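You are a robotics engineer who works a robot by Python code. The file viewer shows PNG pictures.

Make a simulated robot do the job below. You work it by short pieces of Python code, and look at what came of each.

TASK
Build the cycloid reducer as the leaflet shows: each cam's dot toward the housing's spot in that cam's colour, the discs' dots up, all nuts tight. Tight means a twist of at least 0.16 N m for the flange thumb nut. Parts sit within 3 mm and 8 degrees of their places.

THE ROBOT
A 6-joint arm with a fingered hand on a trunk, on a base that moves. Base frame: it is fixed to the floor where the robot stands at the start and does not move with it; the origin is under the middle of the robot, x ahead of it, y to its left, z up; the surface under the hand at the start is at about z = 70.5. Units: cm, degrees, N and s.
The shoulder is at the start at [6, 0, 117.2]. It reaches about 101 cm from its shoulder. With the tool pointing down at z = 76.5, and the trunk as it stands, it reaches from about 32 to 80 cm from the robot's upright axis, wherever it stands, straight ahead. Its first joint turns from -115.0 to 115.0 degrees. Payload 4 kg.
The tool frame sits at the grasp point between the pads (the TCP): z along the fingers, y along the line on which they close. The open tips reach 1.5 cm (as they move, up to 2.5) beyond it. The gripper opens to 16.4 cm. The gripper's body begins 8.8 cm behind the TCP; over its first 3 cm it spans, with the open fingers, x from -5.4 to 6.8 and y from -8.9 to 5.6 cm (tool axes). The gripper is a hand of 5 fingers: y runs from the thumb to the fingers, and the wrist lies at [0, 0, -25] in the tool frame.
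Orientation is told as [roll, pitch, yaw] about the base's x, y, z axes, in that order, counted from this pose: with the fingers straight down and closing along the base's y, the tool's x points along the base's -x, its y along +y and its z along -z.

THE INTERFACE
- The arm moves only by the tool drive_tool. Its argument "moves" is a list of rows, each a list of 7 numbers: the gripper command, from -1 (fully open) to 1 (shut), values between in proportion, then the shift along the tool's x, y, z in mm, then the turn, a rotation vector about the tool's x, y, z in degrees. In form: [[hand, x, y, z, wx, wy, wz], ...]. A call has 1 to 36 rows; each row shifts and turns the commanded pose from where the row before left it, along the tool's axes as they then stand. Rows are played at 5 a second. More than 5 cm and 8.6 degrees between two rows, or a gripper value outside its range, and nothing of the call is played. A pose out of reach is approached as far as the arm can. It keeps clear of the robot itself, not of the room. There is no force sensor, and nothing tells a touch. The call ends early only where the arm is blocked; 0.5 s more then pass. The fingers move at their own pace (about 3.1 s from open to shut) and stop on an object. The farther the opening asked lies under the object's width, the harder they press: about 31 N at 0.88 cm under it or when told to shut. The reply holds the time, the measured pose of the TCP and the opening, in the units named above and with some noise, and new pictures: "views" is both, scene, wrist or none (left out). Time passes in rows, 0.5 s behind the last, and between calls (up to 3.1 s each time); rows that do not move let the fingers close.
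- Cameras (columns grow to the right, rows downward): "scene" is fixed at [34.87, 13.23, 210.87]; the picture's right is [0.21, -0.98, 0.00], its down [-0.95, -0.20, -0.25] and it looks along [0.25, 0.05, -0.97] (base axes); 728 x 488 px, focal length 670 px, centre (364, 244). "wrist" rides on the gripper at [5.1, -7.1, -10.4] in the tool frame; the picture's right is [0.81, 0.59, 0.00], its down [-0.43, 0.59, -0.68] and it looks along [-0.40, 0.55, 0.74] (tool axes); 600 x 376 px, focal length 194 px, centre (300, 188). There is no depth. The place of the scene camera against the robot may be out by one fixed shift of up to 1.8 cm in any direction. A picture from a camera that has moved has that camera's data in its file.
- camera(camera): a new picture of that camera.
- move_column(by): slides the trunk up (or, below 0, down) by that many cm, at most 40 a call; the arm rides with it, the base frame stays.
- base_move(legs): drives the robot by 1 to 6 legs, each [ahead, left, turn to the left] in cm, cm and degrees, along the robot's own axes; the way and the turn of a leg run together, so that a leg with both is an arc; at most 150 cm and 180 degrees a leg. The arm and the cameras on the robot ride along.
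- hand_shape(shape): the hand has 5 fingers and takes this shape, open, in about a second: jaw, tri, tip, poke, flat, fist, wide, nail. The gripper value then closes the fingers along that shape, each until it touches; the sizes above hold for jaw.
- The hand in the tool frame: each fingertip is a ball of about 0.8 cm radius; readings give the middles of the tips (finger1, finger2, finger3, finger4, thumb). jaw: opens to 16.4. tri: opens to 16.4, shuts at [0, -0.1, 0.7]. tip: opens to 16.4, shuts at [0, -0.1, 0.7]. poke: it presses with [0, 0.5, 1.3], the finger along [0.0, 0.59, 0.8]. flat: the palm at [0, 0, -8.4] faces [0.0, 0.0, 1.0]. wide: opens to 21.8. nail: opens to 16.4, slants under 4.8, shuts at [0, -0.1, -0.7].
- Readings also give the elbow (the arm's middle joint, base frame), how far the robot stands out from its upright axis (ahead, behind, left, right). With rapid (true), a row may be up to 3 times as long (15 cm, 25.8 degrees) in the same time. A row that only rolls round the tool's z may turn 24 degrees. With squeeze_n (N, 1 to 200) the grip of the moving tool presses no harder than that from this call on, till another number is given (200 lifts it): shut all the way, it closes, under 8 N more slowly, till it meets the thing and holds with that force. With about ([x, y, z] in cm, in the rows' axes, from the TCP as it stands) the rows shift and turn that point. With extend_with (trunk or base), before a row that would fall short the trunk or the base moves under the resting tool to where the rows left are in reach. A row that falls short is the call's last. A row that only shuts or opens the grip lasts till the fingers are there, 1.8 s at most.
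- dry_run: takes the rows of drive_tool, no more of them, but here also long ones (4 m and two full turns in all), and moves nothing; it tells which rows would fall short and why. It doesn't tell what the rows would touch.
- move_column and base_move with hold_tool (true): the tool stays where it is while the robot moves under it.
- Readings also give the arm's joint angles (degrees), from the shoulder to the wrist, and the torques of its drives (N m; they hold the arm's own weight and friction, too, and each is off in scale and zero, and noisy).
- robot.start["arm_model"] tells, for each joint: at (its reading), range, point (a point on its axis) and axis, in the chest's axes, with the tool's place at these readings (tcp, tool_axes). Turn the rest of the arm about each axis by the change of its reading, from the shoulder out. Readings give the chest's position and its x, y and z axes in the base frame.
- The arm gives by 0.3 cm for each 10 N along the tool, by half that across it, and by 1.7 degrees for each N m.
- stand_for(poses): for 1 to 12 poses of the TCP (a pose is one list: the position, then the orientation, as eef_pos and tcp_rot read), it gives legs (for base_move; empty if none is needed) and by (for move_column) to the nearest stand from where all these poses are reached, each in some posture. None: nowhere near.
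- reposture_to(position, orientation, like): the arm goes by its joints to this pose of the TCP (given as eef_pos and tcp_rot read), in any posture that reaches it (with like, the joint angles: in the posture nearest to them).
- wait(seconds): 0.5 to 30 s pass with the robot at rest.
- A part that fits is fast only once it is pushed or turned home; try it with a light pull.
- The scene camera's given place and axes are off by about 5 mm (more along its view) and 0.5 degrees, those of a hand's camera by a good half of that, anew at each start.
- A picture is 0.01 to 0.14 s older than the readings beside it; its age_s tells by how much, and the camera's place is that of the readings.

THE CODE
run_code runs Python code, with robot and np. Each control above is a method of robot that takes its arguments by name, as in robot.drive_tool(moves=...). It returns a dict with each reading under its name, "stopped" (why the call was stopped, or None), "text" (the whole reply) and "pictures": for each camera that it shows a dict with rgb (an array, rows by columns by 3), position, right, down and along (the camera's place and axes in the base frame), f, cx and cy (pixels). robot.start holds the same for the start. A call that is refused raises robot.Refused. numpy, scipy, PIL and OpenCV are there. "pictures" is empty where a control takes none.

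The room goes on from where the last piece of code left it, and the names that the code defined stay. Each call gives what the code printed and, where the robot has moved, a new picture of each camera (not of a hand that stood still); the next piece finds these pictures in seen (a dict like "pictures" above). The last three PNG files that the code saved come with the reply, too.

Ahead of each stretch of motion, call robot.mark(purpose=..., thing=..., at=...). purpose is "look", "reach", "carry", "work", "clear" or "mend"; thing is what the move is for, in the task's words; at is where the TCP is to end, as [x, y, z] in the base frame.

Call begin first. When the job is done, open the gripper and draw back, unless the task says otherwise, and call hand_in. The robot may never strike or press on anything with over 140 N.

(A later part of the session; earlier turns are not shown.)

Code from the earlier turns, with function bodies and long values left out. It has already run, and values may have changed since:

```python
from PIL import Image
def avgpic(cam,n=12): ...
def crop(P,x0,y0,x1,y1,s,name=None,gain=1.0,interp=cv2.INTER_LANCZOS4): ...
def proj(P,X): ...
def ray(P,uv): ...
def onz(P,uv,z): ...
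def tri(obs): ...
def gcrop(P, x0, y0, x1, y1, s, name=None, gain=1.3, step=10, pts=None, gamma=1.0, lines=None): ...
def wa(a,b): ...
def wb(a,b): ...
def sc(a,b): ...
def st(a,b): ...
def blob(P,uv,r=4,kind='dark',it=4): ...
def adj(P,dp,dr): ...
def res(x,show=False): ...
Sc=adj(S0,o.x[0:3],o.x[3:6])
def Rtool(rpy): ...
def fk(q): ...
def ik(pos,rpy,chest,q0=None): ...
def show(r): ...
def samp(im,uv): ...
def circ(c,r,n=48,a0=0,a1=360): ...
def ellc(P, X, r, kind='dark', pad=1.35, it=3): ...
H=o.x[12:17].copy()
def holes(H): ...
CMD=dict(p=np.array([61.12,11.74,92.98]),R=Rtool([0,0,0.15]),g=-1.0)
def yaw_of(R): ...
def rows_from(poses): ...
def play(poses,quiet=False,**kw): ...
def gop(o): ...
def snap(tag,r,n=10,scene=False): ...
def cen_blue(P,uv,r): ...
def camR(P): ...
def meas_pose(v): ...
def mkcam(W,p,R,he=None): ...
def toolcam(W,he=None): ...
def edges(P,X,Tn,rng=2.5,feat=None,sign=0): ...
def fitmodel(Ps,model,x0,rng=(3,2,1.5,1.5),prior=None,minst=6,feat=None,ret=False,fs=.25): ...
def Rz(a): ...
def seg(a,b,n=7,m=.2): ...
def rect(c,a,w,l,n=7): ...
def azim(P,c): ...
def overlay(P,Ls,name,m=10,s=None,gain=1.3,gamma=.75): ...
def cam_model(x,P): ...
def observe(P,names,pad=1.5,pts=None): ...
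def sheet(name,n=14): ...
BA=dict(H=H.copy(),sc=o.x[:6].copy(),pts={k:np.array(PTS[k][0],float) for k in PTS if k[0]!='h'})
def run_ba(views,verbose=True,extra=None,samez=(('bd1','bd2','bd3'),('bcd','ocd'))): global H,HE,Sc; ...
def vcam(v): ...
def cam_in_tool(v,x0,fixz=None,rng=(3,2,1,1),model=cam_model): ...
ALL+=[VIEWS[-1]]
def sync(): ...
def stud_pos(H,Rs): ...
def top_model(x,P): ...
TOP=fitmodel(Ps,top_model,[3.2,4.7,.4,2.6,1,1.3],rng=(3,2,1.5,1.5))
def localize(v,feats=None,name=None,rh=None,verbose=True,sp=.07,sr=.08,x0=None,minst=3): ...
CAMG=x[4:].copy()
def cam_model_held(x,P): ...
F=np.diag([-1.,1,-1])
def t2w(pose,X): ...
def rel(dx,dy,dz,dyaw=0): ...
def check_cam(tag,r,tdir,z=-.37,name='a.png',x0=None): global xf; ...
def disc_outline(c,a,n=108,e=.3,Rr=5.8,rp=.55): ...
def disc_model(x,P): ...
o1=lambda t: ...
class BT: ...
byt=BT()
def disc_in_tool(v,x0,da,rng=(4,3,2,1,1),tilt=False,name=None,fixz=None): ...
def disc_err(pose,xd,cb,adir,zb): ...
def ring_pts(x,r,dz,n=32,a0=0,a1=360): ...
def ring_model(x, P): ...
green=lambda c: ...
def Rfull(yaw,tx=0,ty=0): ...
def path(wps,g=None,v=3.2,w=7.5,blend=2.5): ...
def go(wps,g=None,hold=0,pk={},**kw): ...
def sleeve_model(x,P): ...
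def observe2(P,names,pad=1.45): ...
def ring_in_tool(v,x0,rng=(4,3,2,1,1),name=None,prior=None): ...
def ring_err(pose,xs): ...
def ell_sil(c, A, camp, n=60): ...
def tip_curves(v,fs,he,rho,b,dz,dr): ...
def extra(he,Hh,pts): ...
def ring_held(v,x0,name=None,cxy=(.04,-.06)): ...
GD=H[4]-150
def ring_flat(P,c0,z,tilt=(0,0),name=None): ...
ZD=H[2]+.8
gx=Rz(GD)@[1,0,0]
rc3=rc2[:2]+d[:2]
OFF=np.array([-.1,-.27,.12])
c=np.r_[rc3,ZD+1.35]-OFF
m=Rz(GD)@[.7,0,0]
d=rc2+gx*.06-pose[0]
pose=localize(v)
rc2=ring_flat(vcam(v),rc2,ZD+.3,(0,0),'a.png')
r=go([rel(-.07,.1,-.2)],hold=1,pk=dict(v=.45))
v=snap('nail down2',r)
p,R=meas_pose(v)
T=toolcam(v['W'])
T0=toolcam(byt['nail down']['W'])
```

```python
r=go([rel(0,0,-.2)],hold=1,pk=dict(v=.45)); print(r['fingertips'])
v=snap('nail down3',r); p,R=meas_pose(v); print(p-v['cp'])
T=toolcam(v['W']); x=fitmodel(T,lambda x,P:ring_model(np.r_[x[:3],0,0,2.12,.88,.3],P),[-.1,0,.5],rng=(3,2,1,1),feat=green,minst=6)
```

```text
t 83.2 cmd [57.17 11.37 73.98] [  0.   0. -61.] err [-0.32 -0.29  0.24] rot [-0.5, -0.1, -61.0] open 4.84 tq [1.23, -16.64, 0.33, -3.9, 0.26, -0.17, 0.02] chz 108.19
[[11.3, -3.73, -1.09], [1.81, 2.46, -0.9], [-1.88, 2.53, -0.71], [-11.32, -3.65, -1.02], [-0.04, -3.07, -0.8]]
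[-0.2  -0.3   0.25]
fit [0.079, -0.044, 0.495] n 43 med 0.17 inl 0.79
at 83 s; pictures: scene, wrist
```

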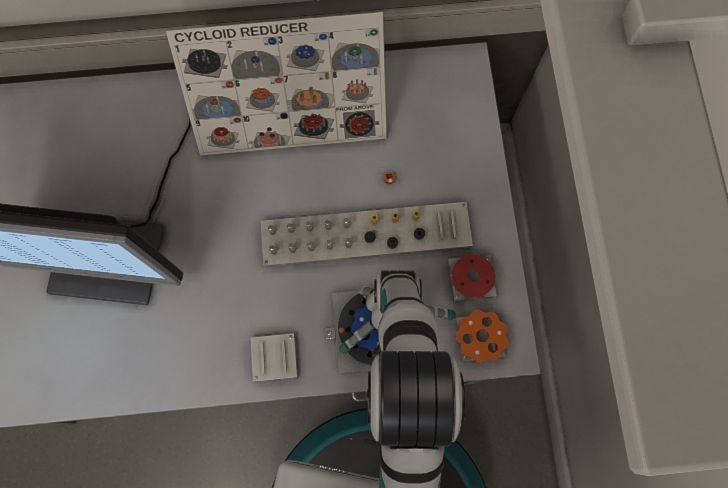

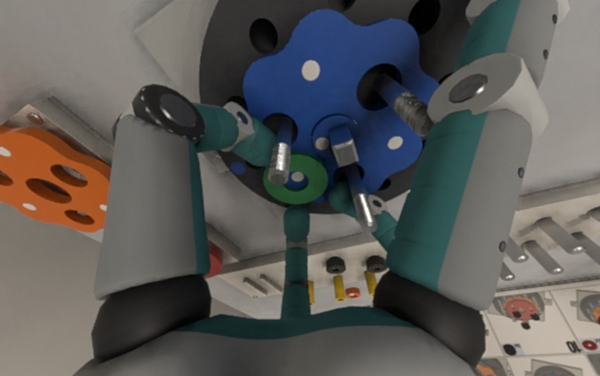

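```python
p0=CMD['p']; R0=CMD['R']; g1=gop(2.2)
ps=[(p0,R0,g1),(p0,R0,g1),(p0,R0,g1)]+[(p0+[0,0,dz],R0,g1) for dz in(.6,1.4,2.2,2.6)]
r=play(ps,squeeze_n=5); print(r['fingertips'])
v=snap('nail lift',r)
gcrop(v['W'],230,110,380,250,7,'a.png',1.5,gamma=.75);
```

```text
t 85.0 cmd [57.17 11.37 76.58] [  0.   0. -61.] err [-0.36 -0.24  0.17] rot [-0.4, -0.2, -61.1] open 3.59 tq [1.39, -17.96, 0.03, -5.18, 0.0, 0.05, 0.1] chz 108.18
[[10.0, -3.31, -0.13], [1.51, 2.02, -0.79], [-1.55, 2.13, -0.86], [-10.06, -3.28, -0.2], [-0.05, -2.45, -0.83]]
at 85 s; pictures: scene, wrist, a.png
```

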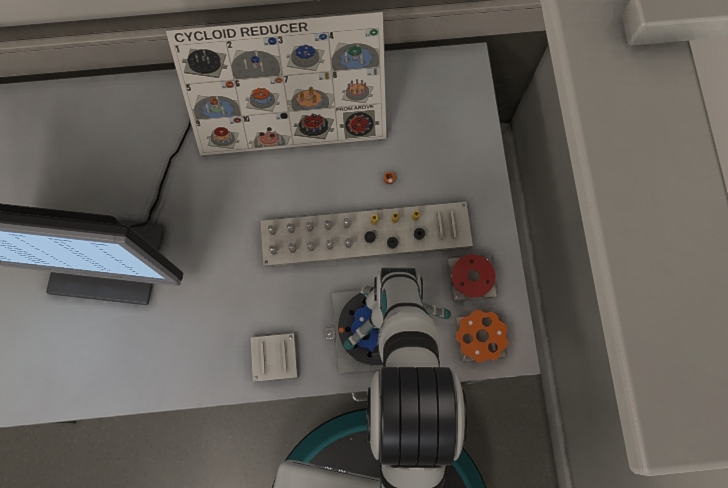

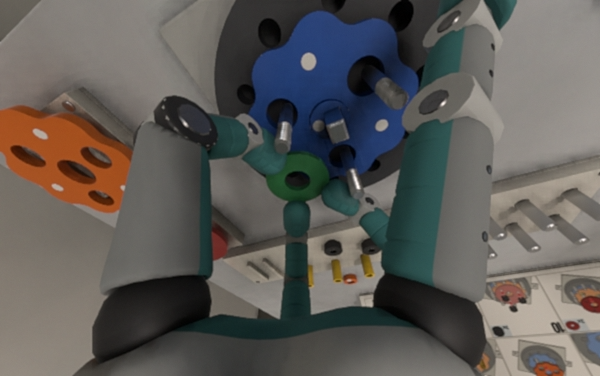

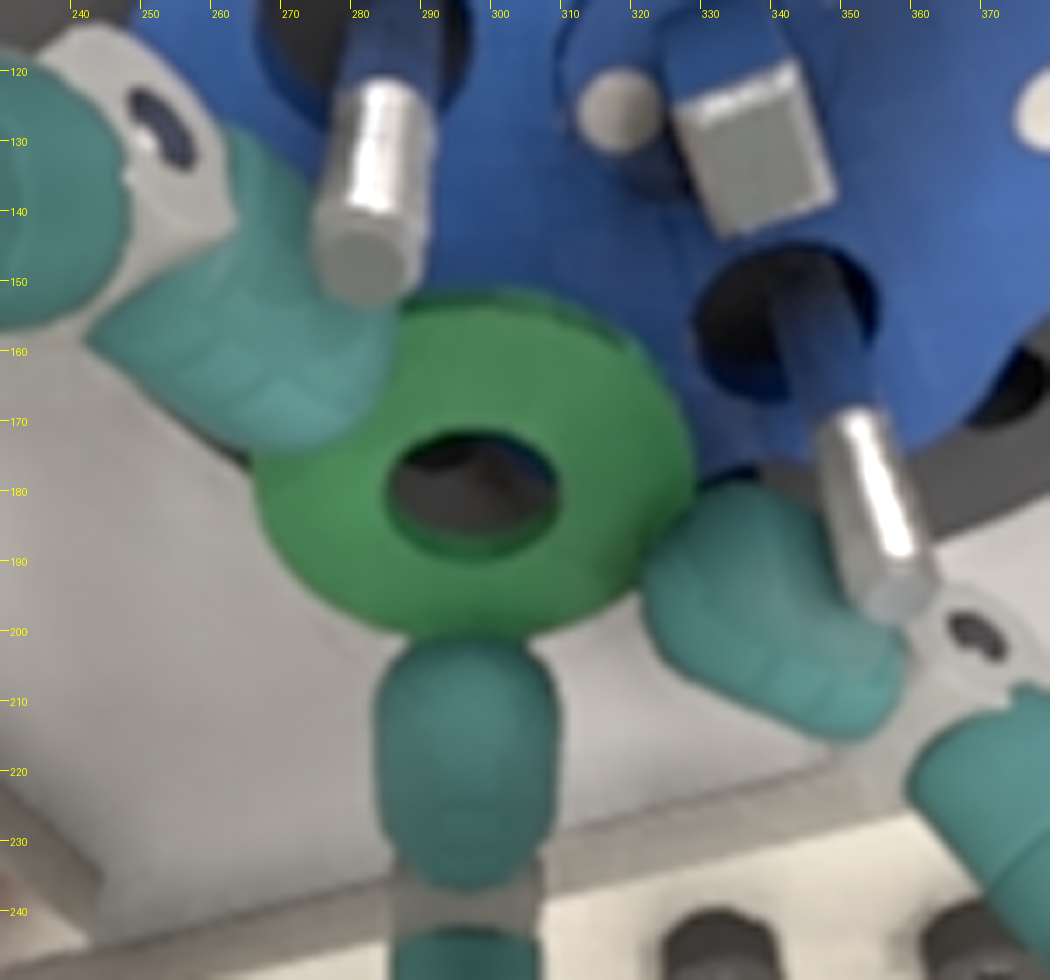

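```python
RG=np.array([2.11,.87,.3])
def ring_held(v,x0,name=None,cxy=(.0,.03)):
    T=toolcam(v['W'])
    def m(x,P):
        y=np.r_[x[:5],RG[0]*x[5],x[6],RG[2]]
        return [ring_pts(y,y[5],-y[7],16,150,238),ring_pts(y,y[5],0,12,325,395),ring_pts(y,y[5],0,8,75,105),ring_pts(y,y[6],0,12,160,310),ring_pts(y,y[6],-y[7],10,-20,120)]
    x=fitmodel(T,m,np.r_[x0[:5],1.0,.87],rng=(3,2,1,1),feat=green,minst=5,prior=lambda x:np.r_[(x[:2]-cxy)*8,(x[5]-1)*100])
    if name: overlay(T,m(x,T),name,m=25)
    return x
xs=ring_held(v,[0,0,.55,0,0],'b.png')
robot.mark(purpose='carry',thing='green spacer',at=[H[0],H[1],74.7])
psi=-73; OFF=np.array([-.15,-.3,.15])
t=np.array([H[0],H[1],H[2]+TOP[3]+.3+.55])-Rz(psi)@xs[:3]-OFF; print(t)
r=go([rel(0,0,3.1),(t[0],t[1],79.7,psi),(*t,psi)],hold=0,pk=dict(v=1.7,blend=.5)); print(r['fingertips'])
v=snap('spacer at shaft2',r); pose=localize(v); xs=ring_held(v,xs); e=ring_err(pose,xs)
P=vcam(v); gcrop(P,255,130,340,210,12,'a.png',1.4,gamma=.7,lines=[proj(P,l) for l in rect([H[0],H[1],H[2]+TOP[3]],H[4],.92,1.23)]);
```

```text
fit [-0.003, 0.067, 0.266, -1.284, -0.741, 0.989, 0.818] n 59 med 0.16 inl 0.92
[54.3  14.2  76.75]
t 87.1 cmd [54.3  14.2  76.75] [  0.   0. -73.] err [-0.18 -0.4   0.04] rot [-0.5, 0.0, -73.3] open 3.56 tq [1.3, -18.02, 0.15, -4.12, 0.06, -0.13, 0.02] chz 108.18
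[[9.84, -3.17, 0.14], [1.51, 2.02, -0.79], [-1.55, 2.13, -0.86], [-10.06, -3.28, -0.2], [-0.05, -2.45, -0.83]]
loc spacer at shaft2 d [ 0.06  0.06 -0.04 -0.04 -0.01  0.1   0.03] used [ 0  1  7  8  9 10] pos [54.27 13.91 76.74] rot [ -0.49  -0.07 -73.15] off [-0.03 -0.29 -0.02]
fit [0.003, 0.026, 0.256, 1.396, -0.1, 1.0, 0.818] n 53 med 0.12 inl 1.0
ring bottom - shaft top [ 0.09 -0.    0.37] normal deg [-0.91 -0.1 ]
at 87 s; pictures: scene, wrist, b.png, a.png
```

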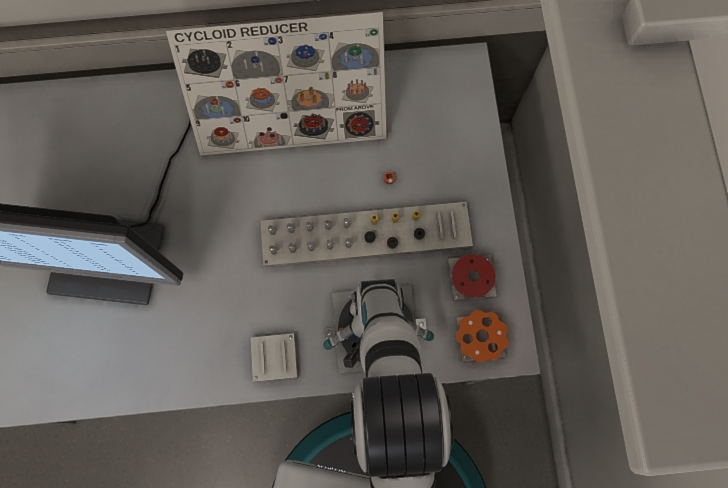

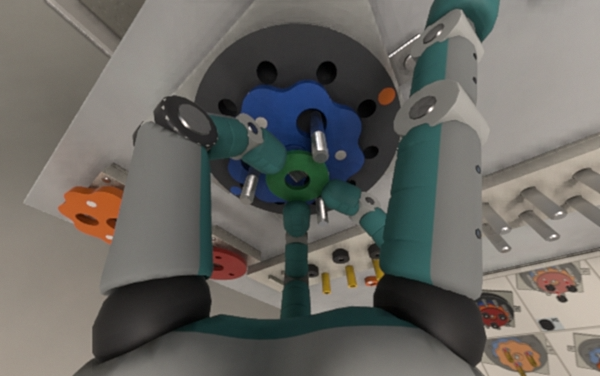

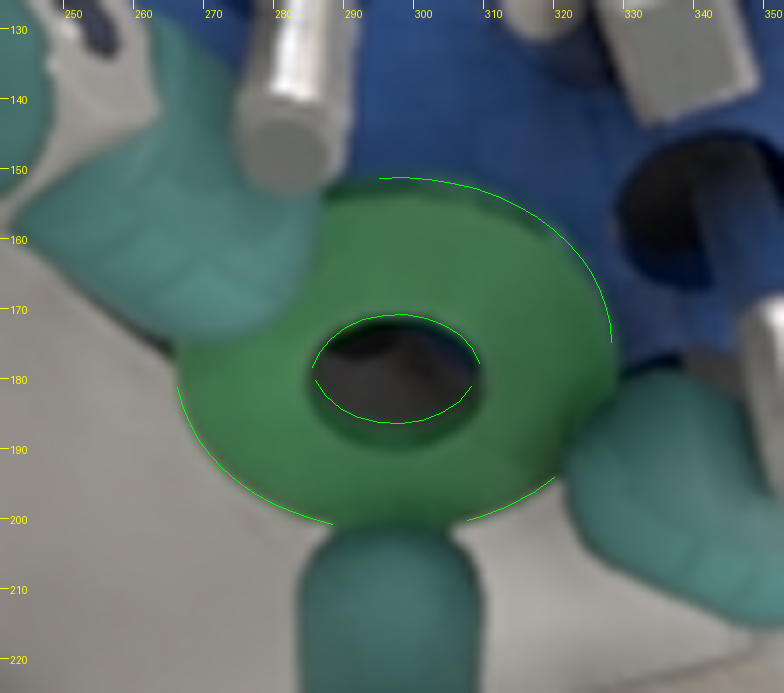

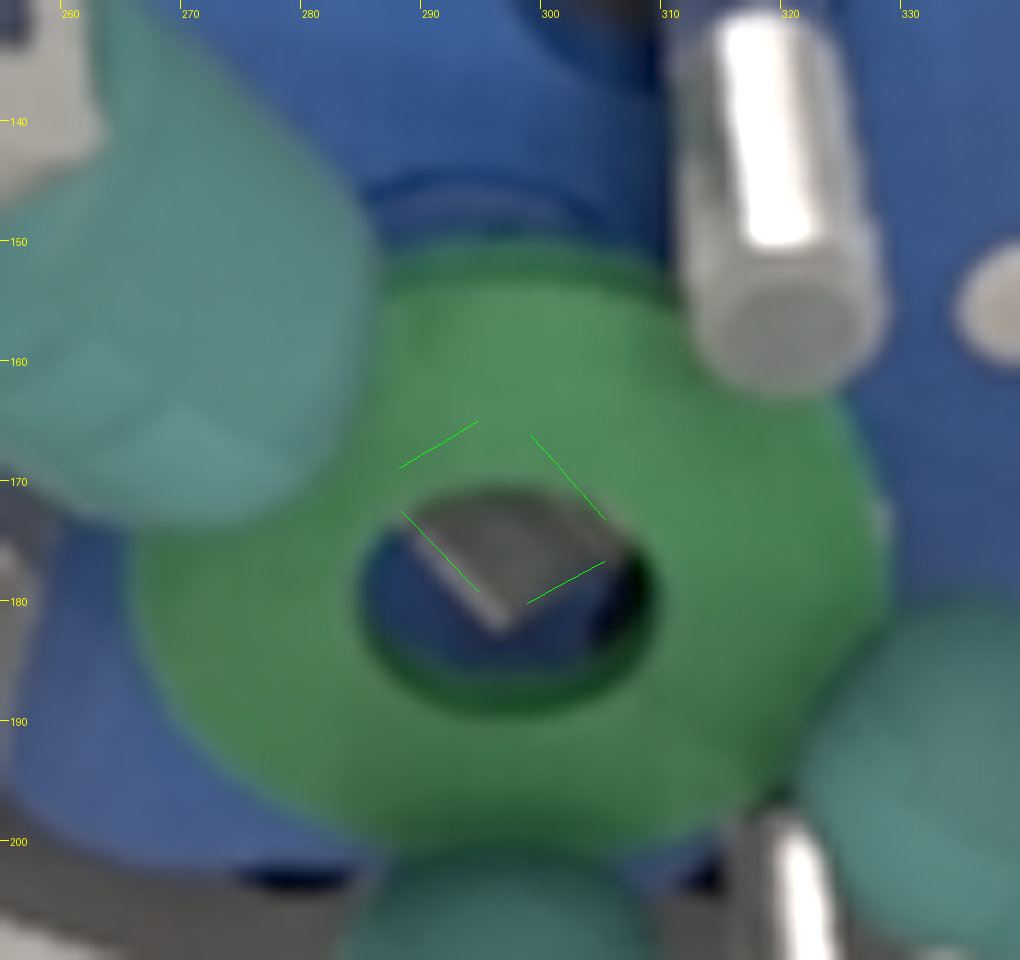

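```python
r=go([rel(-.09,0,-.25),rel(-.09,0,-.95)],hold=0,pk=dict(v=.4,blend=.1)); print(r['fingertips'])
v=snap('spacer on shaft',r); pose=localize(v); xs=ring_held(v,xs); e=ring_err(pose,xs)
P=vcam(v); gcrop(P,255,130,340,210,12,'a.png',1.4,gamma=.7,lines=[proj(P,l) for l in rect([H[0],H[1],H[2]+TOP[3]],H[4],.92,1.23)]);
```

```text
t 88.3 cmd [54.21 14.2  75.8 ] [  0.   0. -73.] err [-0.31 -0.25  0.1 ] rot [-0.5, -0.1, -73.2] open 3.54 tq [1.76, -17.6, -0.02, -5.04, -0.01, -0.14, 0.08] chz 108.18
[[9.89, -3.17, 0.05], [1.51, 2.02, -0.79], [-1.55, 2.08, -0.59], [-10.06, -3.28, 0.02], [-0.05, -2.45, -0.83]]
loc spacer on shaft d [ 0.1   0.05  0.03  0.   -0.02  0.07  0.03] used [ 0  1  8  9 10] pos [54.14 13.93 75.93] rot [ -0.46  -0.09 -73.14] off [-0.06 -0.27  0.12]
fit [-0.013, -0.017, 0.343, 0.153, 2.896, 1.001, 0.807] n 43 med 0.17 inl 0.95
ring bottom - shaft top [-0.09  0.03 -0.35] normal deg [ 1.1  -2.59]
at 88 s; pictures: scene, wrist, a.png
```

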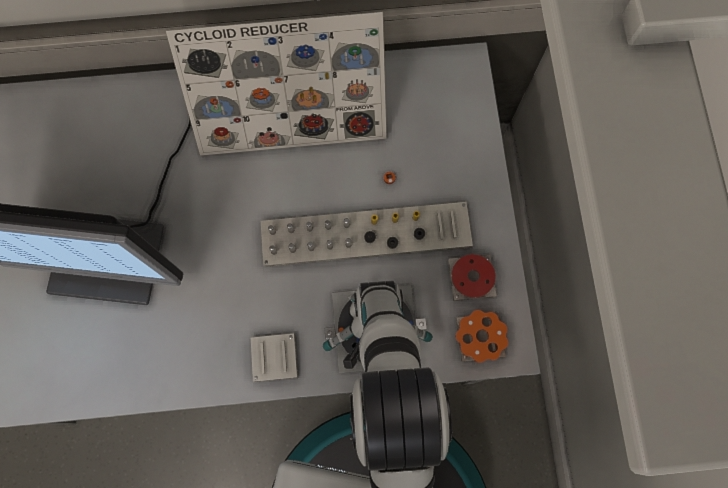

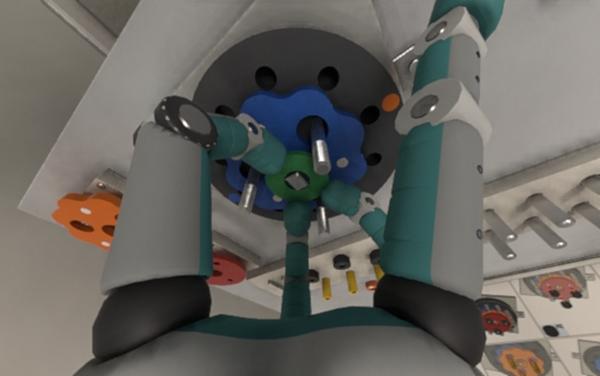

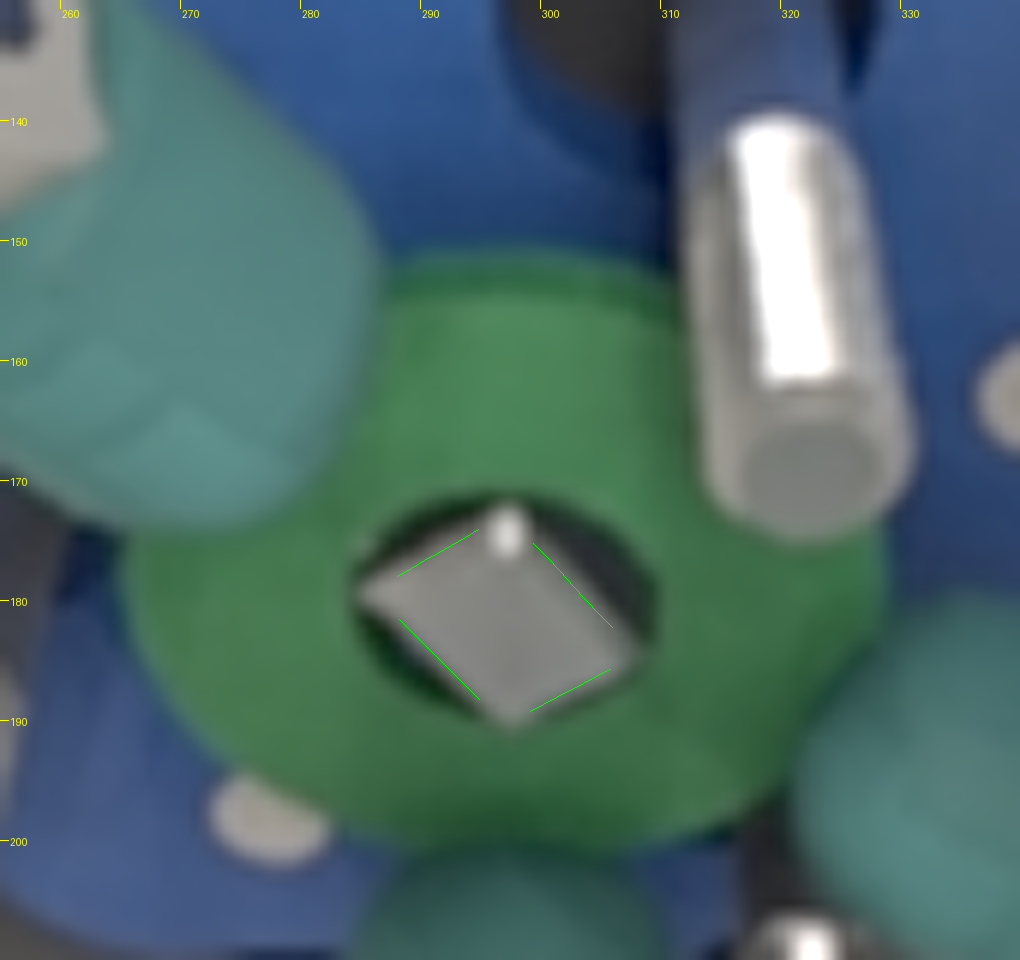

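```python
r=go([rel(.05,0,-1.33)],hold=0,pk=dict(v=.5)); print(r['fingertips'])
v=snap('spacer seated',r); pose=localize(v); xs=ring_held(v,xs); e=ring_err(pose,xs)
robot.mark(purpose='clear',thing='green spacer',at=[H[0],H[1],80.5])
r=go([rel(0,0,0)],g=gop(4.8),hold=0,quiet=True); print(r['fingertips'])
v=snap('spacer released',r); pose=localize(v); xs=ring_held(v,xs,'a.png'); e=ring_err(pose,xs)
```

```text
t 89.6 cmd [54.26 14.2  74.47] [  0.   0. -73.] err [-0.16 -0.22  0.37] rot [-0.5, -0.2, -73.2] open 3.54 tq [0.95, -17.36, 0.47, -3.82, 0.08, -0.02, 0.06] chz 108.19
[[10.22, -3.34, -0.23], [1.51, 2.02, -0.79], [-1.55, 2.08, -0.59], [-10.49, -3.36, -0.38], [-0.05, -2.45, -0.83]]
loc spacer seated d [ 0.    0.01 -0.04 -0.01 -0.03  0.07  0.03] used [ 0  1  8  9 10] pos [54.21 13.93 74.75] rot [ -0.43  -0.14 -73.13] off [-0.04 -0.27  0.28]
fit [-0.007, -0.003, 0.372, 0.265, 1.34, 1.001, 0.856] n 41 med 0.15 inl 0.93
ring bottom - shaft top [-0.    0.02 -1.5 ] normal deg [ 0.51 -1.1 ]
[[11.09, -3.61, -0.96], [1.84, 2.52, -0.69], [-1.82, 2.57, -0.69], [-11.1, -3.59, -0.89], [-0.02, -3.23, -0.81]]
loc spacer released d [ 0.03 -0.06 -0.03 -0.   -0.04  0.05  0.03] used [ 0  1  6  8  9 10] pos [54.21 13.9  74.67] rot [ -0.47  -0.13 -73.11] off [-0.04 -0.3   0.19]
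fit [-0.019, -0.014, 0.362, 2.036, 0.128, 1.001, 0.84] n 41 med 0.14 inl 0.95
ring bottom - shaft top [-0.   -0.01 -1.59] normal deg [-1.5  -0.46]
at 91 s; pictures: scene, wrist, a.png
```

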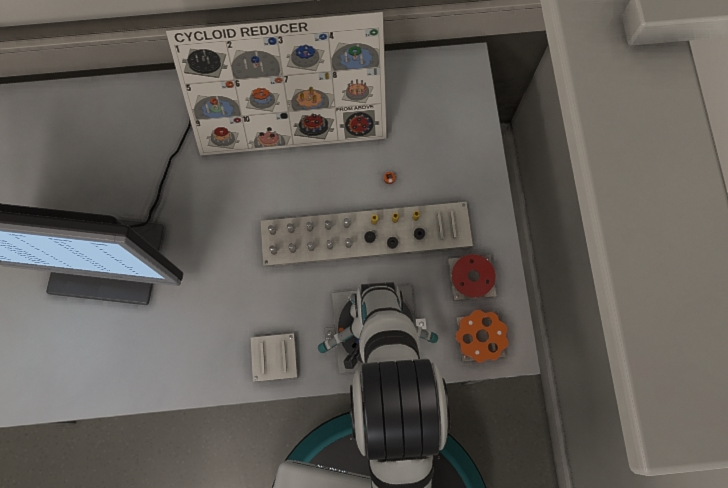

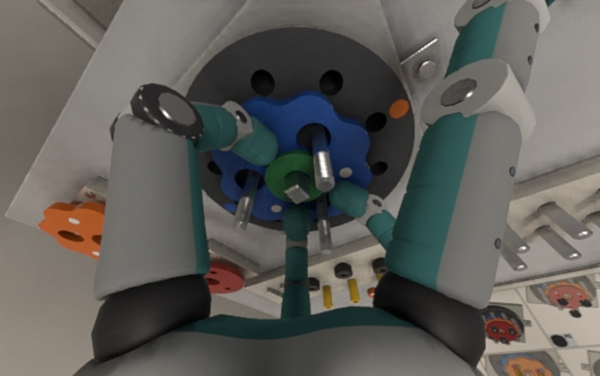

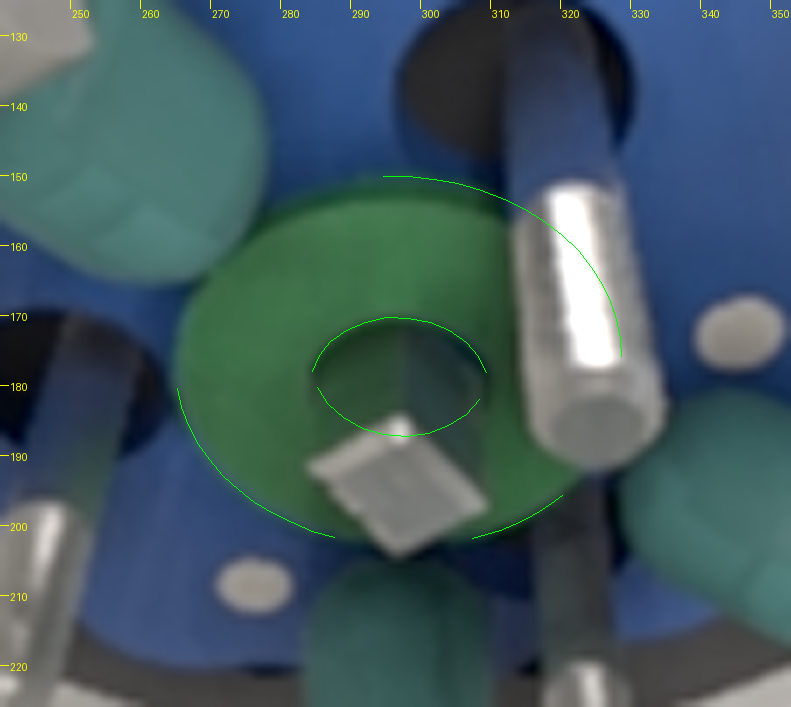

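```python
oc0=BA['pts']['ocd']; Ps=[vcam(byt['spacer hover']),vcam(byt['spacer hover2']),Sc,vcam(byt['after column'])]
ocam=fitmodel(Ps,lambda x,P:cam_model(np.r_[x,CAMG],P),[oc0[0]+.76,oc0[1]+.2,oc0[2],195],rng=(2,1.5,1,1),prior=lambda x:[(x[2]-oc0[2])*30])
I=Image.new('RGB',(1500,520))
for i,P in enumerate(Ps[:3]): I.paste(overlay(P,cam_model(np.r_[ocam,CAMG],P),None,m=8,s=13),(500*i,0))
I.save('a.png')
dpsi=H[4]-ocam[3]; print('turn',dpsi)
Sb=Sc
for psi_place in (-185,-189,-193,-197,-201):
    psi=psi_place-dpsi; out=[]
    for a in (psi-18,psi+198):
        for rr in (11.9,9.5): out.append(np.round(ocam[:2]+(Rz(a)@[rr,0,0])[:2],1).tolist())
    print(psi_place,round(psi),out)
print('tray far corners',onz(Sc,st(1085,58),72.23),onz(Sc,st(55,155),72.23),onz(Sc,st(1113,279),72.23),onz(Sc,st(66,378),72.23),'leaflet',onz(Sc,(386,138),70.7),'top',[onz(Sc,(383,12),z) for z in (90,100)])
```

```text
fit [87.608, 17.527, 71.654, 204.431] n 280 med 0.17 inl 0.92
turn -97.21063091232222
-185 -88 [[84.4, 6.1], [85.0, 8.4], [83.5, 28.7], [84.3, 26.4]]
-189 -92 [[83.6, 6.3], [84.4, 8.6], [84.3, 29.0], [85.0, 26.6]]
-193 -96 [[82.8, 6.6], [83.8, 8.8], [85.1, 29.2], [85.6, 26.8]]
-197 -100 [[82.1, 7.0], [83.2, 9.1], [85.9, 29.3], [86.3, 26.9]]
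-201 -104 [[81.3, 7.4], [82.6, 9.5], [86.7, 29.4], [86.9, 27.0]]
tray far corners [85.27 -0.15 72.23] [71.87 42.83 72.23] [75.65 -2.95 72.23] [62.34 39.99 72.23] leaflet [97.08 20.15 70.7 ] top [array([115.96,  25.19,  90.  ]), array([109.28,  24.18, 100.  ])]
at 91 s; pictures: a.png
```

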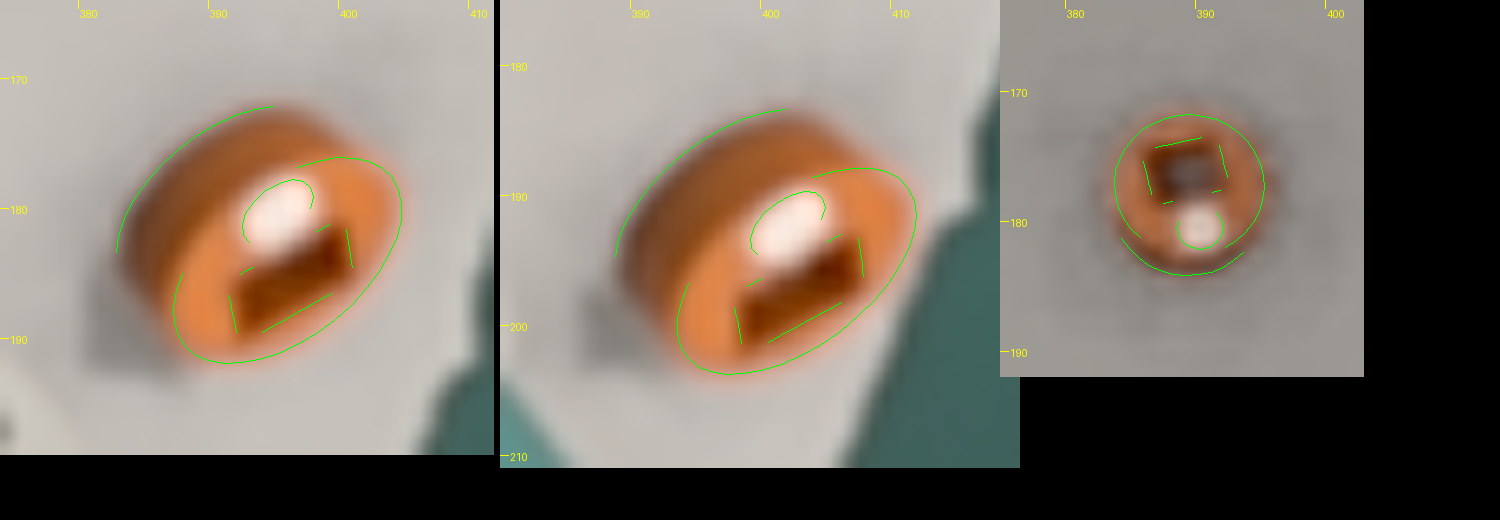

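```python
r=go([rel(0,0,7.2)],pk=dict(v=2.5),quiet=True)
robot.mark(purpose='reach',thing='orange cam',at=[87.6,17.5,72.05])
r=robot.hand_shape(shape='tri'); CMD['g']=-1
OFF=np.array([-.15,-.27,.08]); c=ocam[:3]-OFF
r=go([(c[0]-3,c[1],81.5,-90),(c[0],c[1],74.6,-91.5)],g=gop(4.4),hold=1,pk=dict(v=3.0,blend=3)); print(r['fingertips'],r['joint angles'])
v=snap('ocam hover',r,scene=True); p,R=meas_pose(v); print(p-v['cp'])
xo=cam_in_tool(v,np.r_[(R@F).T@(ocam[:3]-p),ocam[3]+91.5],fixz=ocam[2]-p[2],rng=(4,3,2,1,1))
T=toolcam(v['W']); overlay(T,cam_model(np.r_[xo,CAMG],T),'a.png',m=30); gcrop(v['S'],330,285,430,370,8,'b.png',1.4,gamma=.8);
```

```text
t 97.4 cmd [87.76 17.8  74.6 ] [  0.    0.  -91.5] err [-0.31 -0.32  0.12] rot [0.1, -0.2, -91.5] open 4.34 tq [0.95, -31.41, -0.22, -9.08, 0.03, 0.03, 0.07] chz 108.05
[[11.07, -3.59, -0.89], [1.69, 2.46, 0.55], [-1.82, 2.43, 0.57], [-11.28, -3.67, -1.14], [0.04, -2.99, 0.73]] [-11.3, 73.5, 0.0, 43.0, -0.3, 63.4, 12.9]
[-0.25 -0.34  0.09]
fit [-0.121, -0.005, -3.033, 296.02] n 77 med 0.1 inl 1.0
at 97 s; pictures: scene, wrist, a.png, b.png
```

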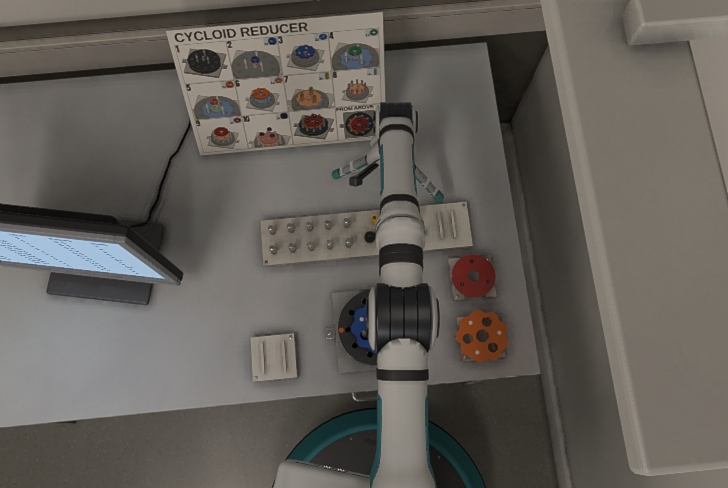

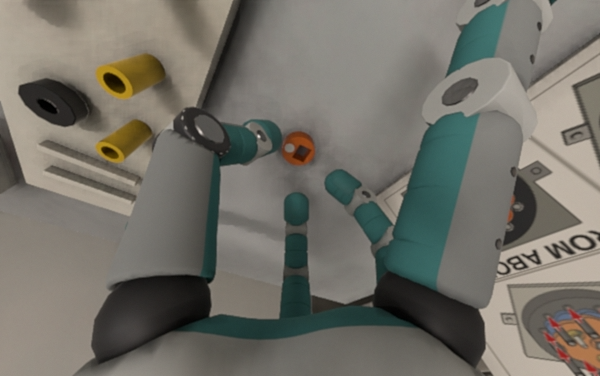

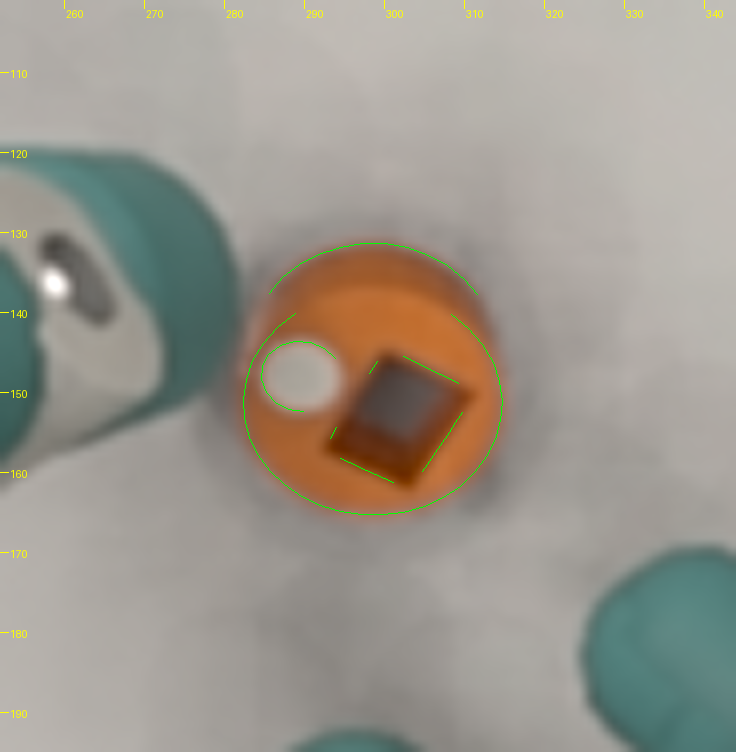

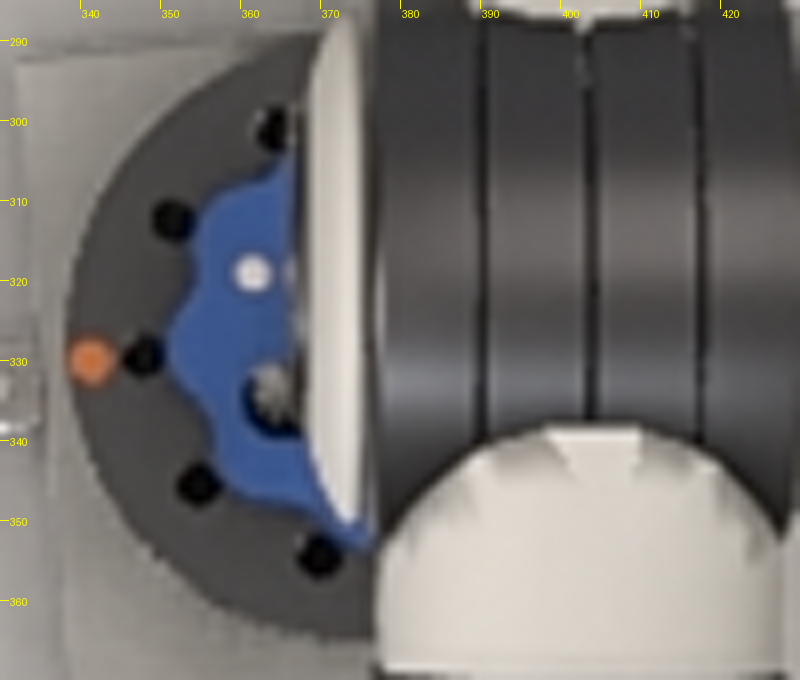

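```python
def grip_lift(g1,sq,lift=(.5,1.3,2.1,2.6),hold=2,side=np.zeros(3),pre=None):
    ps=[] if pre is None else list(pre)
    p0,R0=(CMD['p'],CMD['R']) if pre is None else pre[-1][:2]
    ps+=[(p0,R0,g1)]*(1+hold)+[(p0+[0,0,dz]+side*min(dz,1),R0,g1) for dz in lift]
    r=play(ps,squeeze_n=sq); print(r['fingertips']); return r
d=Rz(-91.5)@xo[:3]
r=go([rel(d[0],d[1],-1),rel(d[0],d[1],xo[2]+.33)],hold=0,pk=dict(v=.9,blend=.5)); print(r['fingertips'])
v=snap('ocam low',r); xo=cam_in_tool(v,[0,0,-.35,xo[3]],rng=(4,3,2,1,1)); print(meas_pose(v)[0])
```

```text
t 98.9 cmd [87.76 17.92 71.9 ] [  0.    0.  -91.5] err [-0.28 -0.19  0.11] rot [0.0, -0.2, -91.5] open 4.34 tq [0.04, -29.17, -0.2, -8.49, 0.1, -0.34, 0.15] chz 108.06
[[11.29, -3.72, -1.05], [1.69, 2.46, 0.55], [-1.82, 2.43, 0.57], [-11.28, -3.67, -1.14], [0.04, -2.99, 0.73]]
fit [0.085, -0.105, -0.335, 295.444] n 78 med 0.11 inl 0.95
[87.63 17.69 72.04]
at 99 s; pictures: scene, wrist
```

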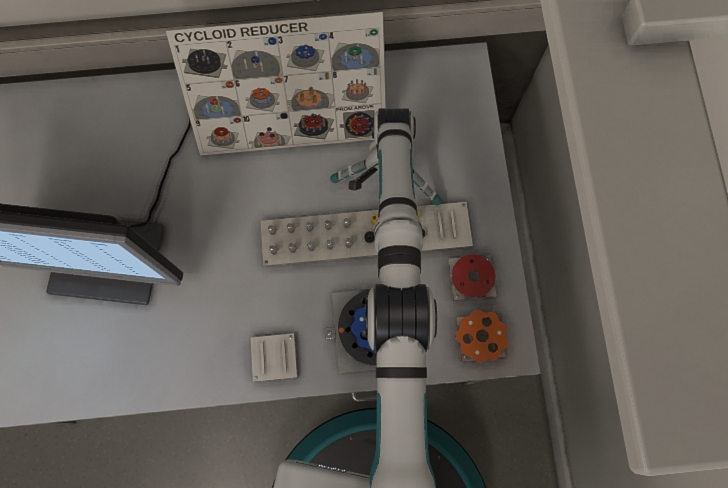

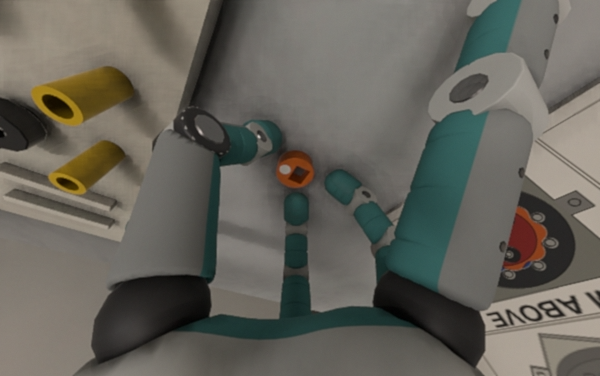

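```python
r=grip_lift(gop(1.2),10)
v=snap('ocam lift',r)
def cam_model_held(x,P):
    L=cam_model(x,P); c=x[:3]; R_=x[4]
    return [circ(c,R_,6,-12,20),circ(c,R_,5,82,98),circ(c,R_,8,160,215),circ(c-[0,0,x[5]],R_,8,178,225)]+L[2:]
xf=cam_in_tool(v,[0,-.05,-.35,xo[3]],model=cam_model_held); T=toolcam(v['W']); overlay(T,cam_model_held(np.r_[xf,CAMG],T),'a.png',m=20);
```

```text
t 101.6 cmd [87.76 17.92 74.5 ] [  0.    0.  -91.5] err [-0.24 -0.39  0.01] rot [0.0, -0.2, -91.5] open 1.95 tq [1.57, -31.4, 0.27, -9.06, 0.1, -0.1, 0.05] chz 108.05
[[8.92, -2.93, 0.53], [0.95, 1.53, 0.62], [-1.21, 1.62, 0.6], [-8.84, -2.88, 0.43], [0.04, -1.65, 0.69]]
fit [0.184, 0.096, -0.535, 295.964] n 61 med 0.14 inl 0.87
at 102 s; pictures: scene, wrist, a.png
```

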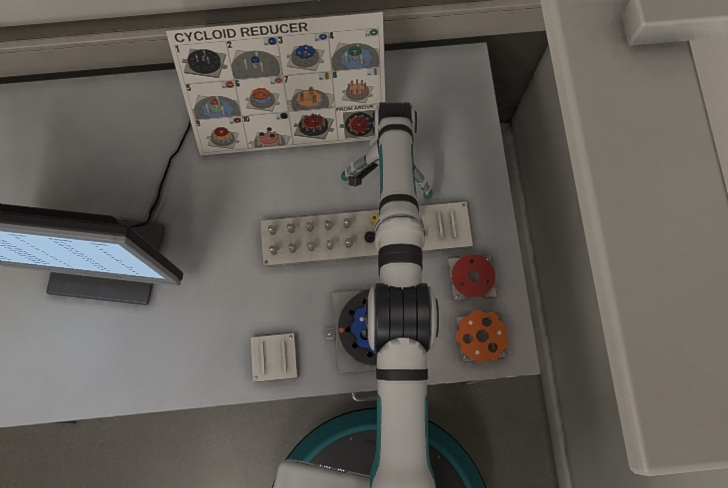

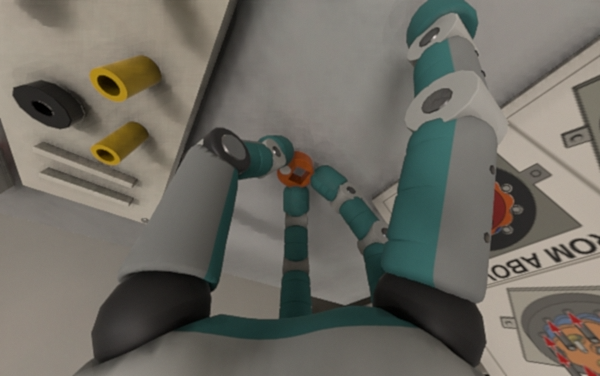

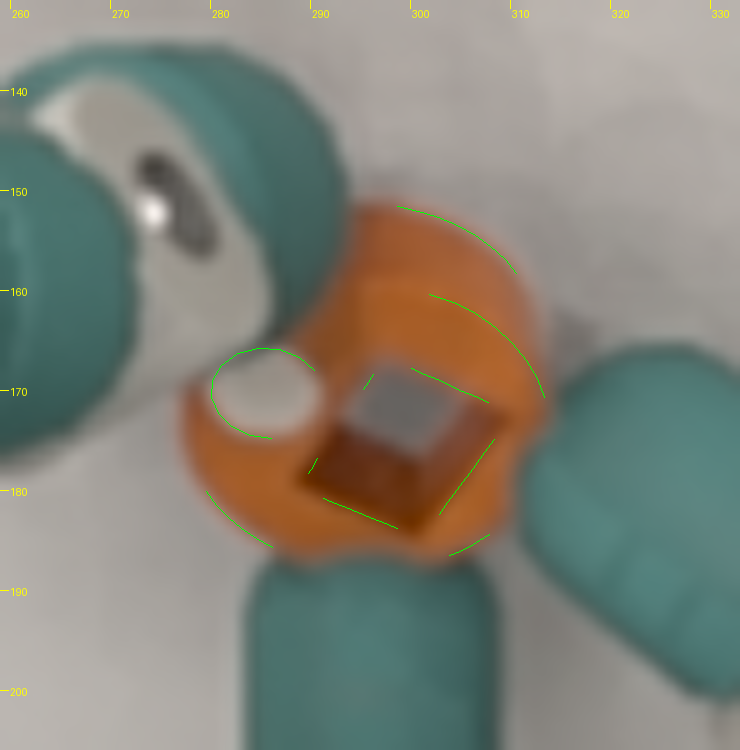

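```python
robot.mark(purpose='carry',thing='orange cam',at=[54.1,14.2,76.4])
xf=cam_in_tool(v,xf,fixz=-.48,model=cam_model_held)
psi=H[4]-xf[3]; hole_t=xf[:3]-CAMG[2]*(Rz(xf[3])@[1,0,0])
OFF=np.array([-.1,-.28,.12]); t=np.array([H[0],H[1],0])-Rz(psi)@hole_t-OFF
r=go([rel(0,0,5),(82,17,81,-100),(t[0],t[1],81.3,psi),(t[0],t[1],80.5,psi)],hold=1,pk=dict(v=3,blend=1.5)); print(r['fingertips'])
v=check_cam('ocam over',r,H[4],z=-.48); ALL.append(v)
```

```text
fit [0.159, 0.058, -0.481, 295.704] n 62 med 0.14 inl 0.85
t 105.6 cmd [54.39 14.51 80.5 ] [  0.     0.   171.52] err [-0.3  -0.32  0.15] rot [0.2, -0.3, 171.6] open 1.89 tq [2.28, -17.02, -0.05, -5.46, 0.03, 0.0, 0.05] chz 108.24
[[8.91, -2.89, 0.5], [1.09, 1.47, 0.64], [-1.21, 1.62, 0.6], [-8.84, -2.88, 0.43], [0.04, -1.65, 0.69]]
loc ocam over d [-0.02 -0.01 -0.02  0.01 -0.03  0.09  0.02] used [ 0  1  2  3  4 10 11] pos [54.2  14.16 80.56] rot [  0.19  -0.3  171.63] off [-0.19 -0.36  0.06]
fit [0.16, 0.062, -0.479, 296.325] n 57 med 0.17 inl 0.88
hole bottom - shaft top [-0.1  -0.08  2.76] dyaw 0.7327439378373128
at 106 s; pictures: scene, wrist, a.png
```

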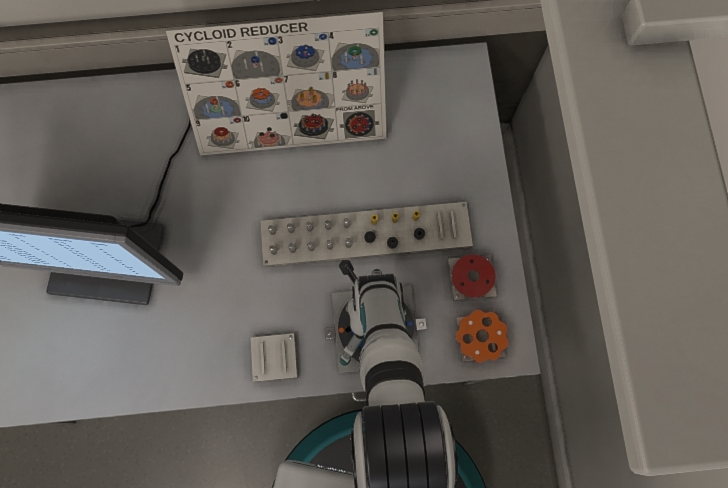

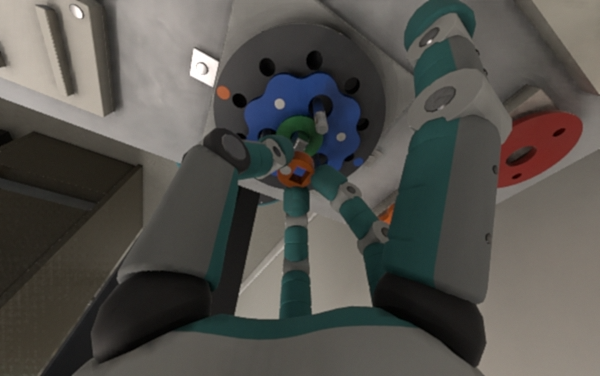

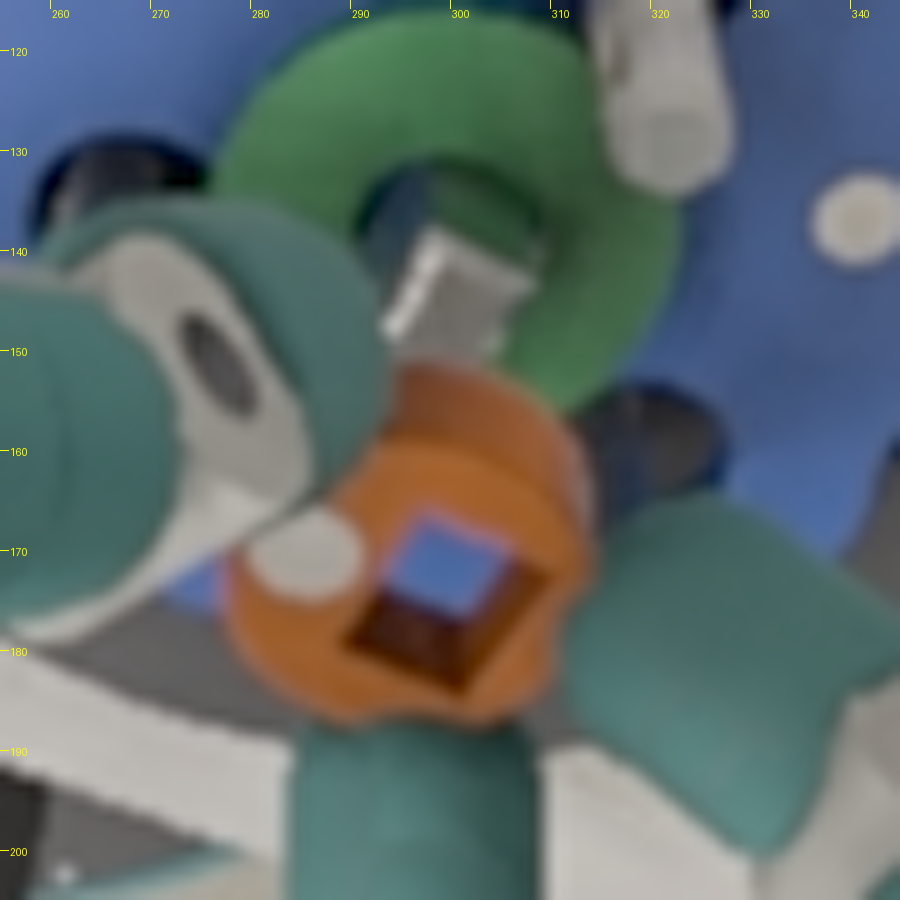

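```python
r=go([rel(.08,.08,-1,-.5),rel(.08,.08,-2.6,-.5)],hold=1,pk=dict(v=.9,blend=.5))
v=check_cam('ocam at shaft',r,H[4],z=-.48)
```

```text
t 107.0 cmd [54.47 14.59 77.9 ] [  0.     0.   171.02] err [-0.2  -0.22  0.08] rot [0.2, 0.0, 171.1] open 1.95 tq [1.84, -17.5, -0.25, -5.29, 0.13, -0.15, 0.01] chz 108.24
loc ocam at shaft d [-0.06 -0.01 -0.05  0.02 -0.03  0.03  0.02] used [ 0  1  2  3  4 10 11] pos [54.3  14.32 77.89] rot [  0.16   0.03 171.13] off [-0.17 -0.27 -0.01]
fit [0.167, 0.056, -0.48, 295.154] n 56 med 0.19 inl 0.96
hole bottom - shaft top [0.   0.09 0.09] dyaw -0.9335081701066201
at 107 s; pictures: scene, wrist, a.png
```

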